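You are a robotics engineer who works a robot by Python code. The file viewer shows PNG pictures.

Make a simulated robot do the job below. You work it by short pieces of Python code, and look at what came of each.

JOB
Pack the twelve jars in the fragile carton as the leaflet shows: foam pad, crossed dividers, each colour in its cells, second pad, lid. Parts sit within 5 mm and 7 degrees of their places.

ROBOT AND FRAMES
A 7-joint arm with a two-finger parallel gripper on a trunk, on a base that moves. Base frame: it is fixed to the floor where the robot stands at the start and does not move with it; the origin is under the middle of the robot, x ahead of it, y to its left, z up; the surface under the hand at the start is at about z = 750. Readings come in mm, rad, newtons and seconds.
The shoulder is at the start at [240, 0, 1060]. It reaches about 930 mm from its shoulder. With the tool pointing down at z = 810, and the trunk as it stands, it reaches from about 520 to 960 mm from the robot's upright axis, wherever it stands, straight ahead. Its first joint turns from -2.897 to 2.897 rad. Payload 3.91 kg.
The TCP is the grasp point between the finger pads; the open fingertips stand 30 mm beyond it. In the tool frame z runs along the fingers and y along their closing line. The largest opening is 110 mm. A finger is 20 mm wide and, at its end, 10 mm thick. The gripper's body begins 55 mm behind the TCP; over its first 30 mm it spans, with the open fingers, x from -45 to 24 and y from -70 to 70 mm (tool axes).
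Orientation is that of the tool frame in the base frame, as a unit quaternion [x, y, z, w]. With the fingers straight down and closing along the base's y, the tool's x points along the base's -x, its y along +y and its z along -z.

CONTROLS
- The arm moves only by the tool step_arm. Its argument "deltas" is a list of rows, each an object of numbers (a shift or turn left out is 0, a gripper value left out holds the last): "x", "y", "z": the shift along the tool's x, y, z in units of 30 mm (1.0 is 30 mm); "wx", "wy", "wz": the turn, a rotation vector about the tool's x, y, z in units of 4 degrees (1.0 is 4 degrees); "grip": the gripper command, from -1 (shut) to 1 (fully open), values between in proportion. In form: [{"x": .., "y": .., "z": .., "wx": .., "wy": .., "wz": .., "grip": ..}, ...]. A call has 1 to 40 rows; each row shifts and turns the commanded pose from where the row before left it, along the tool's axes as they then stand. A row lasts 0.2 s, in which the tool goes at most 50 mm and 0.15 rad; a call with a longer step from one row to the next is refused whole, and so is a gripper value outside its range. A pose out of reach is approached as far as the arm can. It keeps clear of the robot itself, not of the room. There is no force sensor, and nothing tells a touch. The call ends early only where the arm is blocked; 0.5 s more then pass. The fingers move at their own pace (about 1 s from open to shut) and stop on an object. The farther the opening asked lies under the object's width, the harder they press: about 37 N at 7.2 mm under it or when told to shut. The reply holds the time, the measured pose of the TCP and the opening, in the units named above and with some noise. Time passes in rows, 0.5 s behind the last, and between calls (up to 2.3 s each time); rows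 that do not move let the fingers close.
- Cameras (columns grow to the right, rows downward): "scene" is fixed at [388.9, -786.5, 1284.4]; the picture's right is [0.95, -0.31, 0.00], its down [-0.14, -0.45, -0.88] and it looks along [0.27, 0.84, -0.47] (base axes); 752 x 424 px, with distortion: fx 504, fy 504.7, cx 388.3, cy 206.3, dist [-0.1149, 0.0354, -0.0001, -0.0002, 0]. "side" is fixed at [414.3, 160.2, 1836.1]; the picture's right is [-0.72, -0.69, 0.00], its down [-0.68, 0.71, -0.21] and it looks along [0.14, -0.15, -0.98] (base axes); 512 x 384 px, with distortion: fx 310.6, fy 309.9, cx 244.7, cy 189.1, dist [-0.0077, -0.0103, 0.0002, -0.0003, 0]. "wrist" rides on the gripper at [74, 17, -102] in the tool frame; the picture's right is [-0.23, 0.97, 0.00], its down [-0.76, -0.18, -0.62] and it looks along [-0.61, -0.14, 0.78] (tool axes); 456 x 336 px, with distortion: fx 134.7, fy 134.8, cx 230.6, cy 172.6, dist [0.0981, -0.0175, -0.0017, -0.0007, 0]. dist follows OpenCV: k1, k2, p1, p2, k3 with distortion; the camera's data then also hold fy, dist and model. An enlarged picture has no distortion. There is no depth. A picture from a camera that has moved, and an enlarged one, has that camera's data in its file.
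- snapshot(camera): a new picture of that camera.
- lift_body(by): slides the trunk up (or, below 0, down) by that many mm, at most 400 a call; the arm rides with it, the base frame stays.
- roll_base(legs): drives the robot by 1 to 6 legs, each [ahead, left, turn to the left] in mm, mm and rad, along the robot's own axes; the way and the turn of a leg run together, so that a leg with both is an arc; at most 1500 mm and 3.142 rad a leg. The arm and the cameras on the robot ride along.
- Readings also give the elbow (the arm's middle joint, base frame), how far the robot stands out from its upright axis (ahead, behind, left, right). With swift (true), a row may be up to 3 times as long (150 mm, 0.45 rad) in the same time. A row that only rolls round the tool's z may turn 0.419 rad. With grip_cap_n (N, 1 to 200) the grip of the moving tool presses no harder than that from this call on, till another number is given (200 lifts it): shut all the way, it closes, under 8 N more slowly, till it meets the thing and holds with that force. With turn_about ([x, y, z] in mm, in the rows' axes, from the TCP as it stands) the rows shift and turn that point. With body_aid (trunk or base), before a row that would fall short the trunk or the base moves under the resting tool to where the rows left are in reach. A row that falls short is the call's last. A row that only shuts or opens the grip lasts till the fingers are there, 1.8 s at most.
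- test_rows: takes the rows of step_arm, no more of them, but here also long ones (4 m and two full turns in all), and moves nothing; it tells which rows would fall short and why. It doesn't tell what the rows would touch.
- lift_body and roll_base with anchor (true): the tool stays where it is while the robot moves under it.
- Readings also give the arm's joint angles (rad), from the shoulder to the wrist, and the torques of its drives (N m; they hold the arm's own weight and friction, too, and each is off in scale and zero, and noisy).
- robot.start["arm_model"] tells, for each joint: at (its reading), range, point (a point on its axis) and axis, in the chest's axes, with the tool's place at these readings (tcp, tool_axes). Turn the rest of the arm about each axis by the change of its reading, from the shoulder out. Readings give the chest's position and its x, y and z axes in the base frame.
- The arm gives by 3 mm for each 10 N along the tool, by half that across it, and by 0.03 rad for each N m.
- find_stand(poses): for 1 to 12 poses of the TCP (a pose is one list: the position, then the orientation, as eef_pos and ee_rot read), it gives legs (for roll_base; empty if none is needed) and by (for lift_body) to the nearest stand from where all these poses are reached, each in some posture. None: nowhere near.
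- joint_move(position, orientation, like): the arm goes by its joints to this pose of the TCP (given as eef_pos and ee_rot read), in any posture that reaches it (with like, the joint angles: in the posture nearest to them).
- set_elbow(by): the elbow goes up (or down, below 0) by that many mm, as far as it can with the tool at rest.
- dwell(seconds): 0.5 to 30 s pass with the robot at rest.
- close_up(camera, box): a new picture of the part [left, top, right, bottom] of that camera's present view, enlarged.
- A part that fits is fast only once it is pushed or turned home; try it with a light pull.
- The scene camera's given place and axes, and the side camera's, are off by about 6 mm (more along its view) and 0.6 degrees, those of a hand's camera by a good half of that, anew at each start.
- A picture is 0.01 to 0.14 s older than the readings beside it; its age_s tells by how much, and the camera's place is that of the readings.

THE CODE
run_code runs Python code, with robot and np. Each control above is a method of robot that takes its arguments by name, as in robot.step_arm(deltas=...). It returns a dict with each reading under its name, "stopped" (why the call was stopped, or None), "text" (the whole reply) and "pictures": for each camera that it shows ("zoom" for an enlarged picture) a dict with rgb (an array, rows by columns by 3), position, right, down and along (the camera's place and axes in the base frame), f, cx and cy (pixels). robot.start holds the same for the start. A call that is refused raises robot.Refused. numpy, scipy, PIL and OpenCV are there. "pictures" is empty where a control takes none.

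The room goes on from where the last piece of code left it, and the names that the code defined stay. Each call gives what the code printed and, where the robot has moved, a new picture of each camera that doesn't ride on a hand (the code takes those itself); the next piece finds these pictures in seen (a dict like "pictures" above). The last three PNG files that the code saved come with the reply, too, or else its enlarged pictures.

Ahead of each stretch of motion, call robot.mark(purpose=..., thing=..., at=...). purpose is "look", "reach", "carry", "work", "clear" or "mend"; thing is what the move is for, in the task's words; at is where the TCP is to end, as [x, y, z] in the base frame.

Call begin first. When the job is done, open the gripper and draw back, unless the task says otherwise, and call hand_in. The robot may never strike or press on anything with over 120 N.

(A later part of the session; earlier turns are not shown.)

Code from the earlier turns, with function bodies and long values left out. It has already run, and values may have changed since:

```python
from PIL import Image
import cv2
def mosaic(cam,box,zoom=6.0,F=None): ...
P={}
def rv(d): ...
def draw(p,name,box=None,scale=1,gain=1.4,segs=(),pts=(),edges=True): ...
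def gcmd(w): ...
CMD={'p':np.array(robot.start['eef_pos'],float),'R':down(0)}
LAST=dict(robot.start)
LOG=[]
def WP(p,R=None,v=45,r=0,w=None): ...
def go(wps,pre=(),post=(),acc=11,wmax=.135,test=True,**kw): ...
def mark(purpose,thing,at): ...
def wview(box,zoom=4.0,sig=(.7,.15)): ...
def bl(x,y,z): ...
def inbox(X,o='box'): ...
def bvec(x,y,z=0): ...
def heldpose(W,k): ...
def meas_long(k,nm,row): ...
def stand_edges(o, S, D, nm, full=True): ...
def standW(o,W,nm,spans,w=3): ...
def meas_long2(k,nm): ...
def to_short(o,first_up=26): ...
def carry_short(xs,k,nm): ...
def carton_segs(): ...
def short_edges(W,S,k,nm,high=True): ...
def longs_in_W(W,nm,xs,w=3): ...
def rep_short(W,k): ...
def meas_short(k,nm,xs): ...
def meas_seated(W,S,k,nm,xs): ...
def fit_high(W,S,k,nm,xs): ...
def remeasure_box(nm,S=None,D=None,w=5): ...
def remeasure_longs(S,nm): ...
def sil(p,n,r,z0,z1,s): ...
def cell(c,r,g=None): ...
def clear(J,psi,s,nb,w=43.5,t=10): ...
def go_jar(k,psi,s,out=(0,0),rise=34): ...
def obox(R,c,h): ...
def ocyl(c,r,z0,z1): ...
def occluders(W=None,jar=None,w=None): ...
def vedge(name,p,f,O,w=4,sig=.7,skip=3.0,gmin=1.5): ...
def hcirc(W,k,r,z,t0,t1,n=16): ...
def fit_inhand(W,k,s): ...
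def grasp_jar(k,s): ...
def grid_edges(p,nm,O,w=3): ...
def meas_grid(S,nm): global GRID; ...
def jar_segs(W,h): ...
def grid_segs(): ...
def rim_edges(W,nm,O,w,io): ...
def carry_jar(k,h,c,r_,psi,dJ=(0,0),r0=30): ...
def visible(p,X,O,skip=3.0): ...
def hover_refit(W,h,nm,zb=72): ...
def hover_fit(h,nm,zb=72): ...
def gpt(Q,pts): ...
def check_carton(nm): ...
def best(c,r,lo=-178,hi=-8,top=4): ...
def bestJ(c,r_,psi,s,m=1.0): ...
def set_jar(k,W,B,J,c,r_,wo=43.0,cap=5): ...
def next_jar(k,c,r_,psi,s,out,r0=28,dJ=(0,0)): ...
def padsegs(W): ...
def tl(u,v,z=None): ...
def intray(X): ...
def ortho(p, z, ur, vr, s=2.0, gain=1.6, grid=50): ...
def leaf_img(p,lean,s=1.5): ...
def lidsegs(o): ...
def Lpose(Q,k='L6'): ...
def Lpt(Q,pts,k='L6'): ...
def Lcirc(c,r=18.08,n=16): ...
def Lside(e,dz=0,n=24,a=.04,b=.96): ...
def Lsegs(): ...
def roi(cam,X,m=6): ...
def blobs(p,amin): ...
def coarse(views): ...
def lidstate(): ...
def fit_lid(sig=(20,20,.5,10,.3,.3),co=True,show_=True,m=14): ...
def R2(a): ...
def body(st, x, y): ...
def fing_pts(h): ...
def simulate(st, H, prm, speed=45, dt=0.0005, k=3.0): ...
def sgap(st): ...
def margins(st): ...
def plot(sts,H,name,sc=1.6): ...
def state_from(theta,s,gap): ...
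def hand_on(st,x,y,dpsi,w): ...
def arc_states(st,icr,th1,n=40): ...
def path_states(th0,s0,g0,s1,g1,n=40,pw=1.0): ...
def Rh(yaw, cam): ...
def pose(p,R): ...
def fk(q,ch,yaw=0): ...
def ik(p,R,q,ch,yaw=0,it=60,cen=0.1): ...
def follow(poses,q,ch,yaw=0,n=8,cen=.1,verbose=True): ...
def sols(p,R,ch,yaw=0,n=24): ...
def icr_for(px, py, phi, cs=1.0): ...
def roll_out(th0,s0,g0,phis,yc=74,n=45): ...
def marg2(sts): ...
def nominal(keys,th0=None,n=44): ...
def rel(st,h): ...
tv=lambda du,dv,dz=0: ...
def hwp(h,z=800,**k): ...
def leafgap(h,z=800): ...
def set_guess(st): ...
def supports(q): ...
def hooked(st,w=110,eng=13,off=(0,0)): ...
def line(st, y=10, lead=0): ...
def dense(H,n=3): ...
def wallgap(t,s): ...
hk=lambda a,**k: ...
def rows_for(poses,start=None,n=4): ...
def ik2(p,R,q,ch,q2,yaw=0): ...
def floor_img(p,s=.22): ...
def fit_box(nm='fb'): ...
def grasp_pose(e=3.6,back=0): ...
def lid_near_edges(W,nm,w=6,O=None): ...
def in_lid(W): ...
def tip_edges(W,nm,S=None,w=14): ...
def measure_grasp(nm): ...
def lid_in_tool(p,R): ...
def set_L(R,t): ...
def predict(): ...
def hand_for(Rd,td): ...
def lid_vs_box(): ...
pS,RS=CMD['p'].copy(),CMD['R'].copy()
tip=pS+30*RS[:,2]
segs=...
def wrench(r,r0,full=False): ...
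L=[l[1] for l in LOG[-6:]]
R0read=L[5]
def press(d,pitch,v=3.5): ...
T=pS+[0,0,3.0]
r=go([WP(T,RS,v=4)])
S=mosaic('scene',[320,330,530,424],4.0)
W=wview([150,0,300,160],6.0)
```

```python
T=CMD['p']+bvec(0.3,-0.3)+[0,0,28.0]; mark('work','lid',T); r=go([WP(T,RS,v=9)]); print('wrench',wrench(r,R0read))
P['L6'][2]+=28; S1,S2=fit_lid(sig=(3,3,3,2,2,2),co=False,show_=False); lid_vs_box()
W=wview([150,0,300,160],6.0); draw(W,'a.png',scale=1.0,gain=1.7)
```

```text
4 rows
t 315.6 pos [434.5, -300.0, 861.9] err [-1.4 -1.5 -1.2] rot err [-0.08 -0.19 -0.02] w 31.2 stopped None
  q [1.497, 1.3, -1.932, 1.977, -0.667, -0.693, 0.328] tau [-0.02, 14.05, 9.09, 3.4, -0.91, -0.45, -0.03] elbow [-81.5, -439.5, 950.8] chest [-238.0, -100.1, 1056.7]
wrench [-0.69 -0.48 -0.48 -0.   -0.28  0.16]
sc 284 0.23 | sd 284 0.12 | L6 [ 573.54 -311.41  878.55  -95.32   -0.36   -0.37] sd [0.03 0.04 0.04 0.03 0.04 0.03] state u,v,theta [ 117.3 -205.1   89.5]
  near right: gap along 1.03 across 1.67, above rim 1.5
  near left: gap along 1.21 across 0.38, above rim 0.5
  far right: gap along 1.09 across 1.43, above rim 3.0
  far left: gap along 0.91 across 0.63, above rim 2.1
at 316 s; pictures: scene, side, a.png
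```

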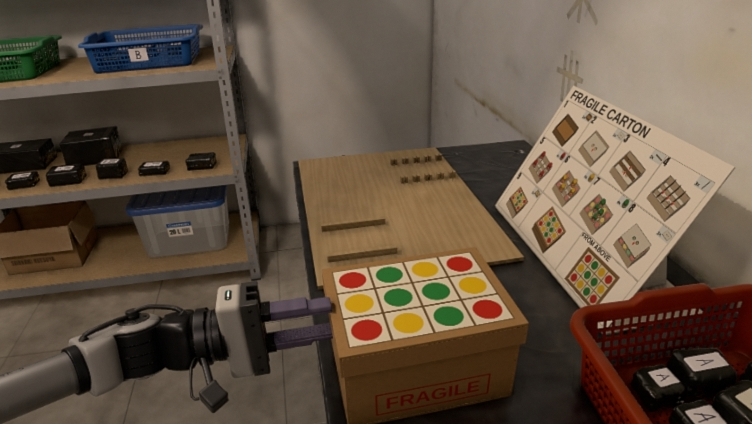

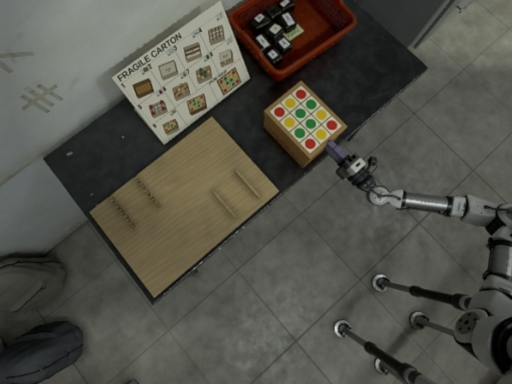

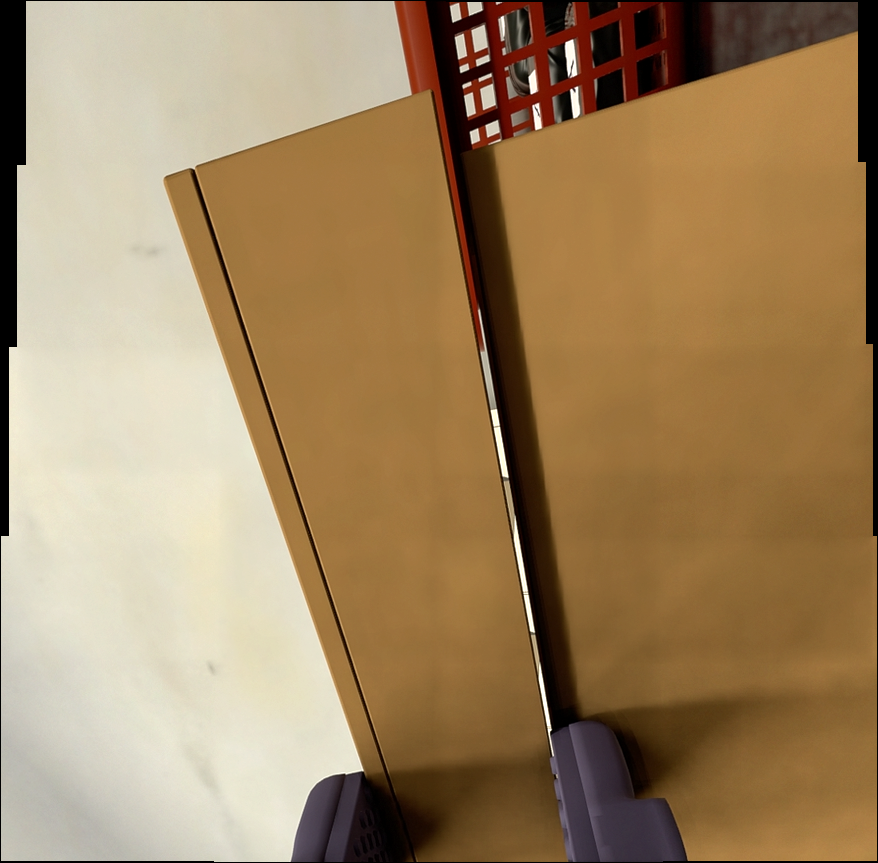

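```python
RS2=rv([0.2,0.25,0])@RS; tp0=CMD['p']+30*RS[:,2]+bvec(0.1,0.35); T=tp0+[0,0,-8]-30*RS2[:,2]; mark('work','lid',T+[0,0,-30])
r=go([WP(T,RS2,v=3)]); print('wrench',wrench(r,R0read))
P['L6'][2]-=8; S1,S2=fit_lid(sig=(3,3,3,2,2,2),co=False,show_=False); lid_vs_box()
W=wview([150,0,300,160],6.0); draw(W,'a.png',scale=.7,gain=1.7)
```

```text
3 rows
t 316.6 pos [435.7, -299.0, 855.0] err [-0.3 -0.8 -0.2] rot err [-0.13  0.24 -0.13] w 31.2 stopped None
  q [1.489, 1.311, -1.95, 1.967, -0.674, -0.7, 0.353] tau [-0.47, 13.6, 9.32, 2.83, -0.88, -0.52, -0.01] elbow [-79.3, -438.5, 952.2] chest [-238.0, -100.1, 1056.9]
wrench [ 2.26 -0.51 -1.28  0.   -0.46  0.03]
sc 284 0.23 | sd 285 0.13 | L6 [ 574.1  -311.76  870.57  -95.3    -0.18    0.18] sd [0.03 0.04 0.04 0.03 0.04 0.03] state u,v,theta [ 117.9 -205.4   89.5]
  near right: gap along 0.73 across 1.93, above rim -5.7
  near left: gap along 0.96 across 0.13, above rim -6.2
  far right: gap along 1.39 across 1.63, above rim -6.3
  far left: gap along 1.16 across 0.43, above rim -6.8
at 317 s; pictures: scene, side, a.png
```

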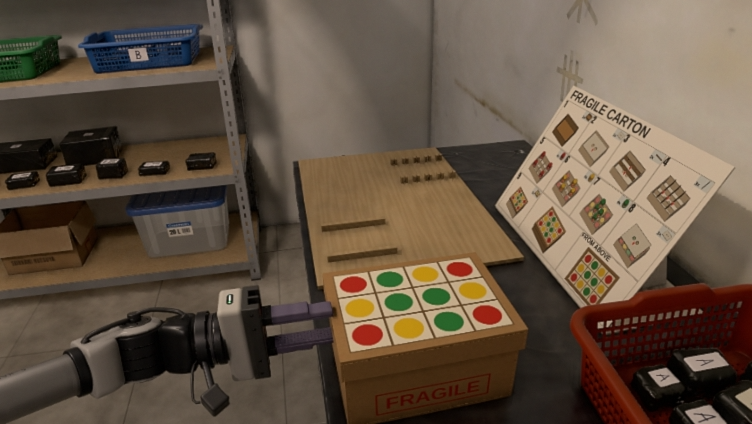

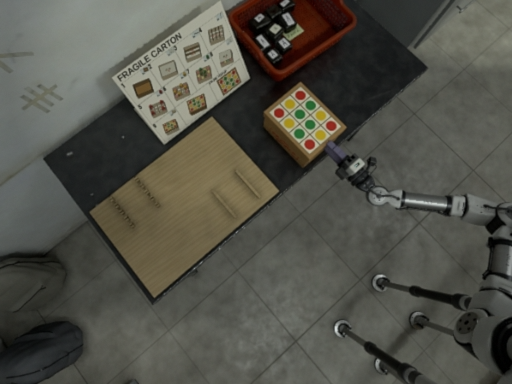

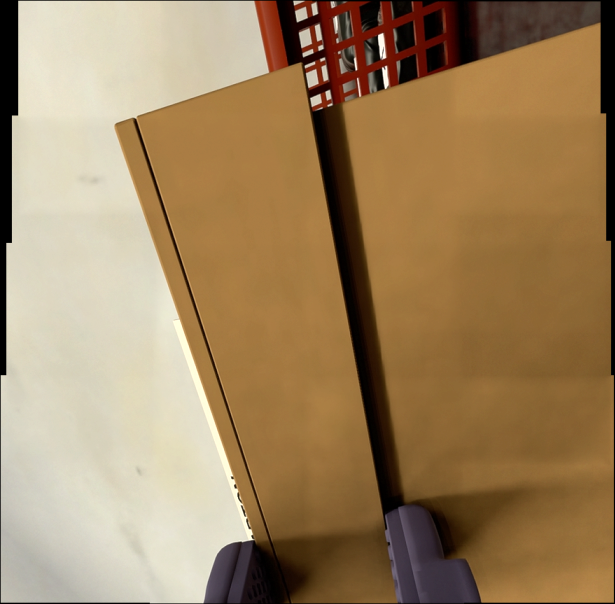

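```python
tip=CMD['p']+30*RS2[:,2]+bvec(-0.3,0.7)+[0,0,-22.3]; RS=rv([0.1,-0.1,0])@RS2; pS=tip-30*RS[:,2]
Rp=RS@rv([-2.0,0,0]); T=tip+[0,0,-10.5]-30*Rp[:,2]; mark('work','lid',T)
r=go([WP(pS,RS,v=7),WP(T,Rp,v=3.5)]); print('wrench',wrench(r,R0read))
P['L6'][2]=848.5; S1,S2=fit_lid(sig=(3,3,3,2,2,2),co=False,show_=False); lid_vs_box()
S=mosaic('scene',[320,330,530,424],4.0); draw(S,'b.png',scale=1.5,gain=1.9,segs=segs)
```

```text
7 rows
t 318.3 pos [433.9, -298.6, 832.5] err [-1.9 -1.1  9.1] rot err [-0.25 -1.83 -0.06] w 31.2 stopped None
  q [1.492, 1.25, -1.969, 1.927, -0.745, -0.681, 0.368] tau [-0.65, 10.41, 0.08, -0.51, 1.38, 0.66, -0.19] elbow [-81.0, -431.6, 930.7] chest [-240.7, -99.7, 1057.7]
wrench [  2.6   -0.12 -17.44  -0.16  -0.26  -0.32]
sc 284 0.18 | sd 285 0.15 | L6 [ 573.14 -310.7   848.34  -95.23    0.01   -0.22] sd [0.03 0.04 0.04 0.03 0.04 0.03] state u,v,theta [ 116.8 -204.5   89.4]
  near right: gap along 1.48 across 0.96, above rim -28.9
  near left: gap along 1.91 across 1.10, above rim -28.8
  far right: gap along 0.64 across 0.39, above rim -28.1
  far left: gap along 0.21 across 1.67, above rim -28.0
at 318 s; pictures: scene, side, b.png
```

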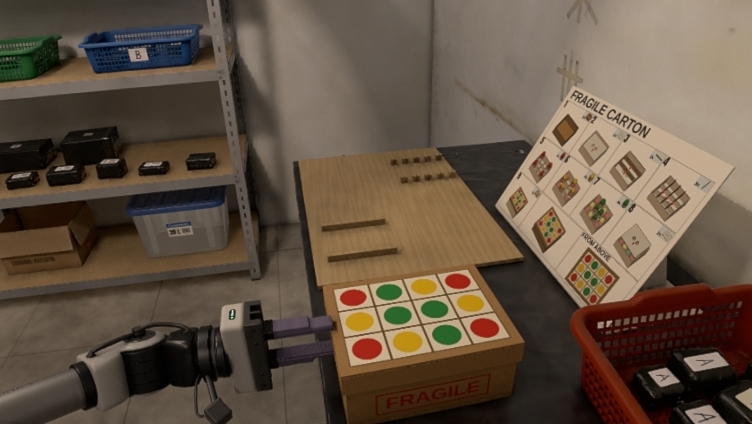

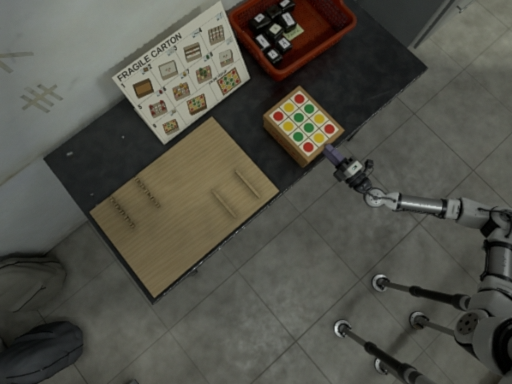

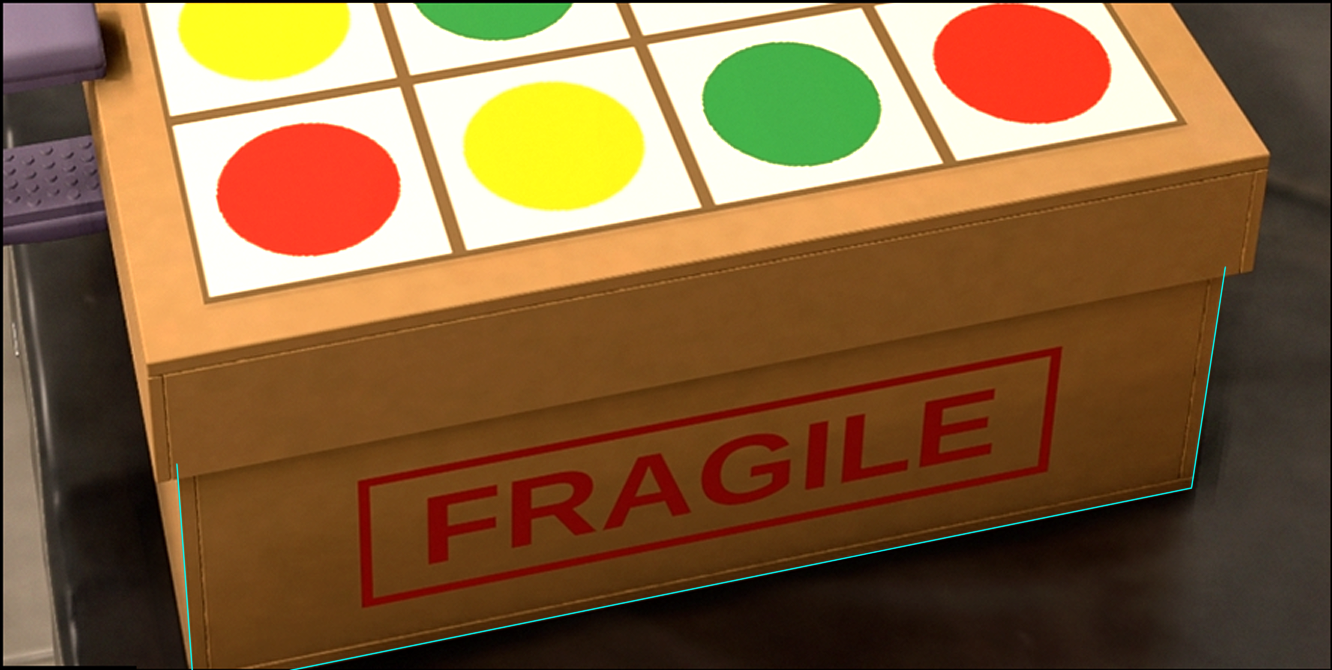

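```python
Tc=pS-85*RS[:,2]+[0,0,25]; mark('clear','lid',Tc)
go([WP(pS+[0,0,-0.5],RS,v=5)],post=[{'grip':gcmd(48)}])
assert LAST['gripper_width']>44
go([WP(pS-22*RS[:,2],RS,v=12),WP(Tc,v=25,w=110)])
S1,S2=fit_lid(sig=(3,3,3,2,2,2),co=False,show_=True); lid_vs_box()
S=mosaic('scene',[320,330,530,424],4.0); draw(S,'a.png',scale=1.5,gain=1.9,segs=segs)
```

```text
4 rows
t 319.6 pos [434.4, -298.0, 831.3] err [-1.4 -0.5 -1.1] rot err [-0.12  0.22  0.1 ] w 48.1 stopped None
  q [1.492, 1.253, -1.965, 1.932, -0.738, -0.682, 0.363] tau [-0.12, 14.22, 8.77, 3.7, -0.69, -0.51, -0.02] elbow [-80.0, -431.7, 929.5] chest [-239.9, -98.7, 1058.2]
7 rows
t 321.5 pos [350.1, -290.4, 857.6] err [-1.  -0.9 -0.3] rot err [-0.25 -0.12 -0.13] w 109.9 stopped None
  q [1.712, 1.314, -2.051, 2.21, -0.742, -0.733, 0.311] tau [0.01, 12.28, 8.17, 4.04, -0.71, -0.48, -0.06] elbow [-158.8, -445.1, 949.7] chest [-238.2, -99.5, 1054.2]
sc 288 0.23 | sd 288 0.12 | L6 [ 574.29 -310.37  848.96  -95.25   -0.01   -0.02] sd [0.03 0.04 0.04 0.03 0.04 0.03] state u,v,theta [ 117.9 -204.    89.4]
  near right: gap along 0.51 across 0.51, above rim -27.9
  near left: gap along 0.87 across 1.55, above rim -27.9
  far right: gap along 1.61 across 0.04, above rim -27.8
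  far left: gap along 1.25 across 2.02, above rim -27.8
at 321 s; pictures: scene, side, b.png, c.png, a.png
```

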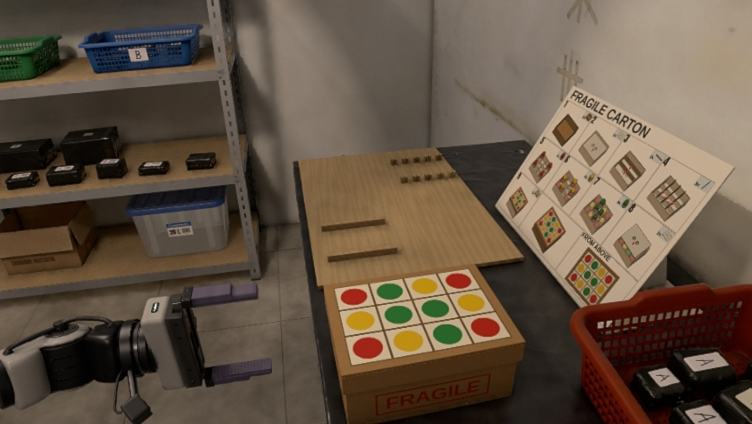

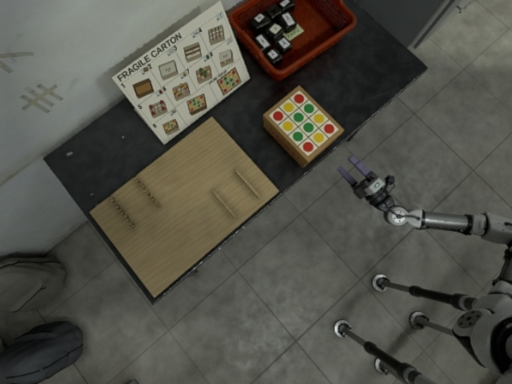

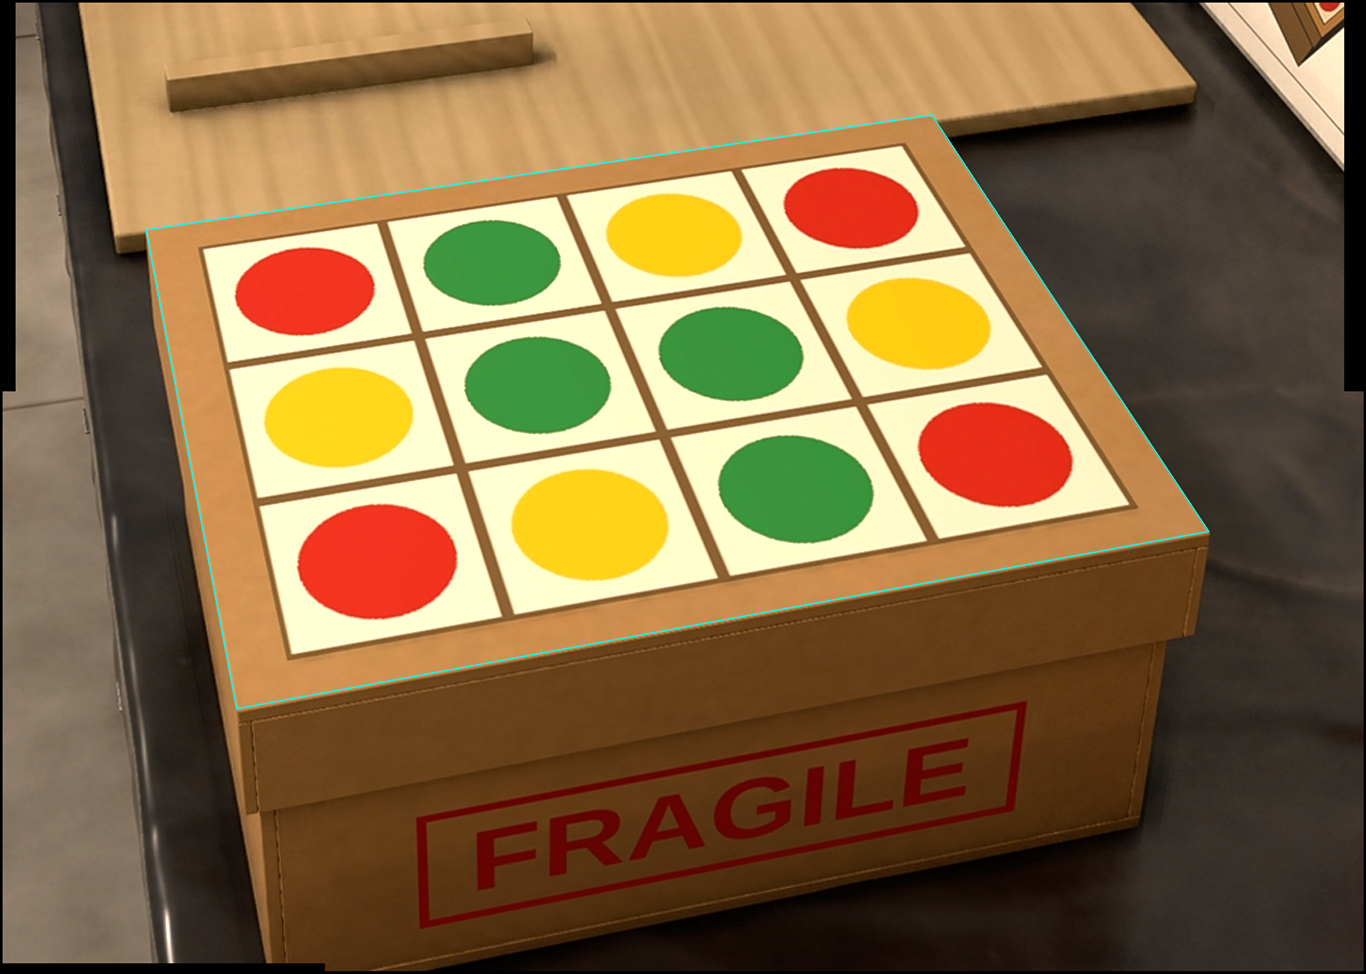

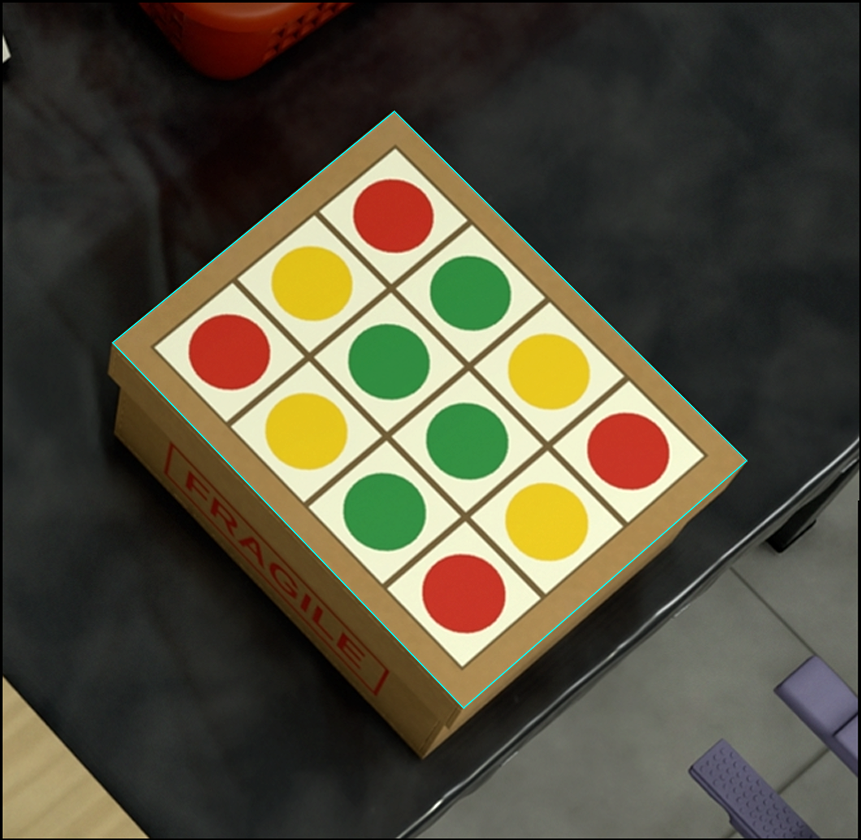

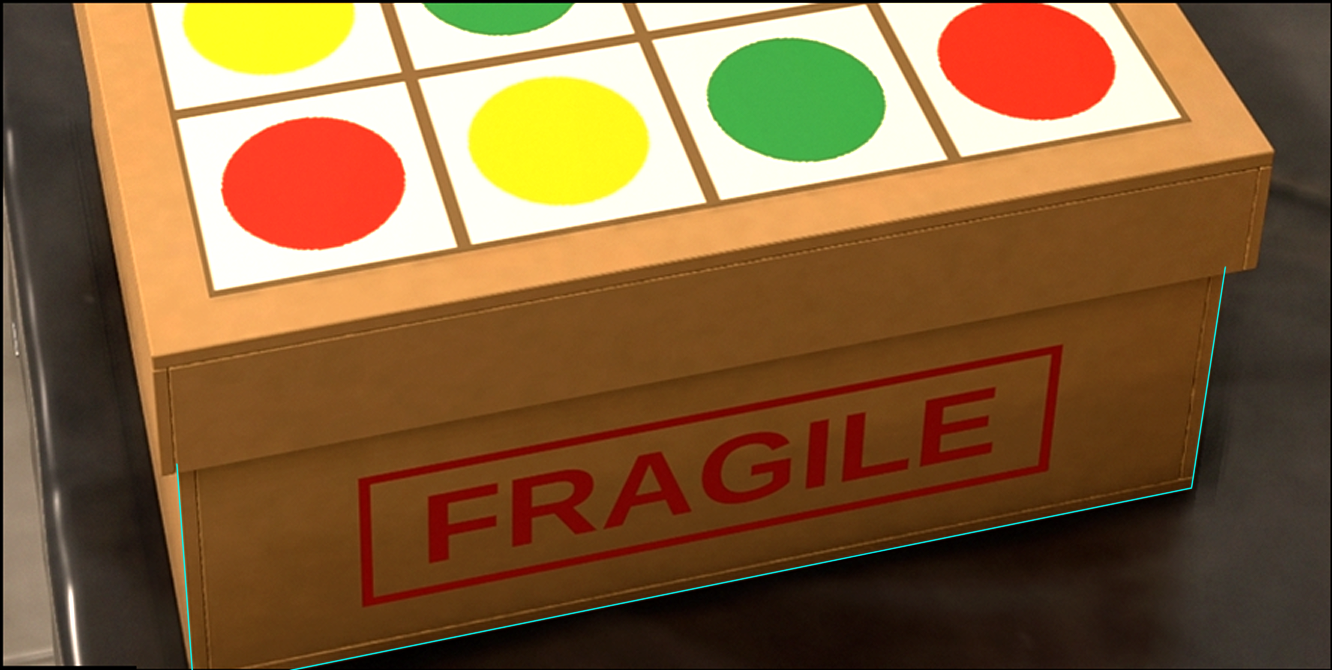

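```python
rows=[]
for cam in('scene','side'):
    a=robot.start['pictures'][cam]['rgb']; b=robot.snapshot(camera=cam)['pictures'][cam]['rgb']
    d=np.abs(cv2.GaussianBlur(a.astype(float)/a.mean(),(0,0),1.2)-cv2.GaussianBlur(b.astype(float)/b.mean(),(0,0),1.2)).max(2)
    im=np.hstack([a,np.repeat(np.clip(d*300,0,255).astype(np.uint8)[...,None],3,2)]); Image.fromarray(im).save('a.png' if cam=='scene' else 'b.png')
print('lid off carton centre',inbox(P['L6'][:3])[0,:2].round(2),'yaw',round(P['L6'][3]+90-P['box'][3],2),'tilt',P['L6'][4:].round(2))
```

```text
lid off carton centre [0.36 0.76] yaw 0.12 tilt [-0.01 -0.02]
at 321 s; pictures: a.png, b.png
```

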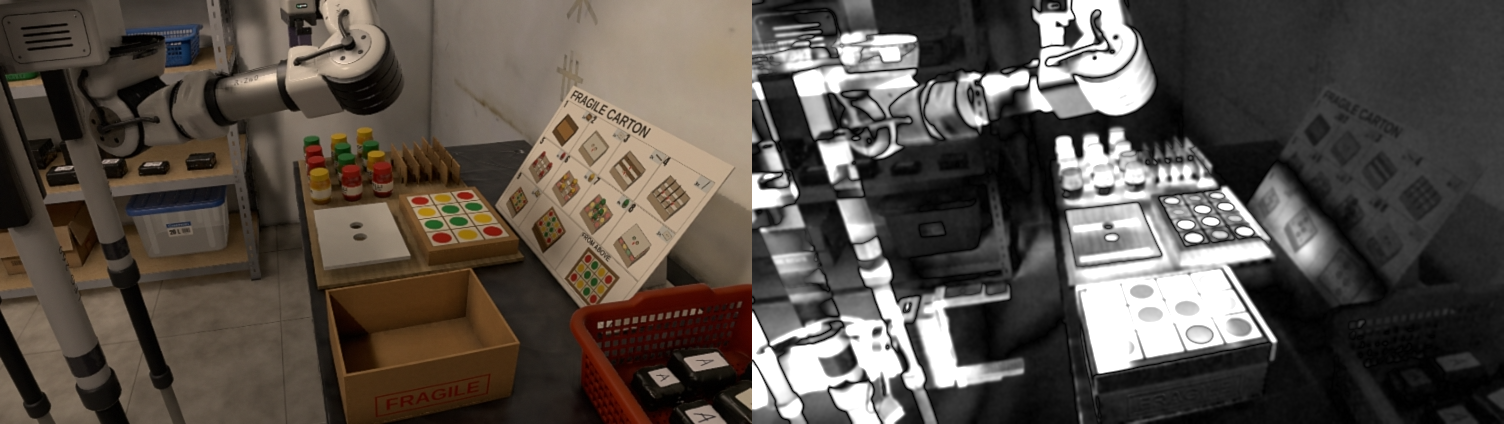

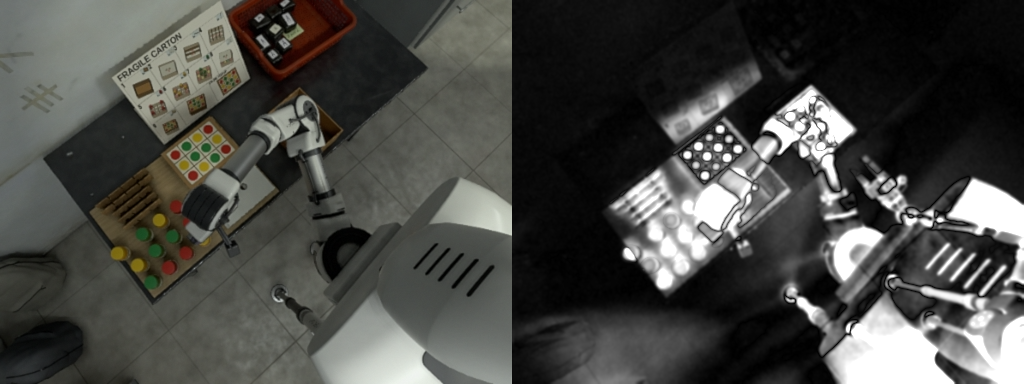

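Request:
hand_in()

```text
Handed in.
```

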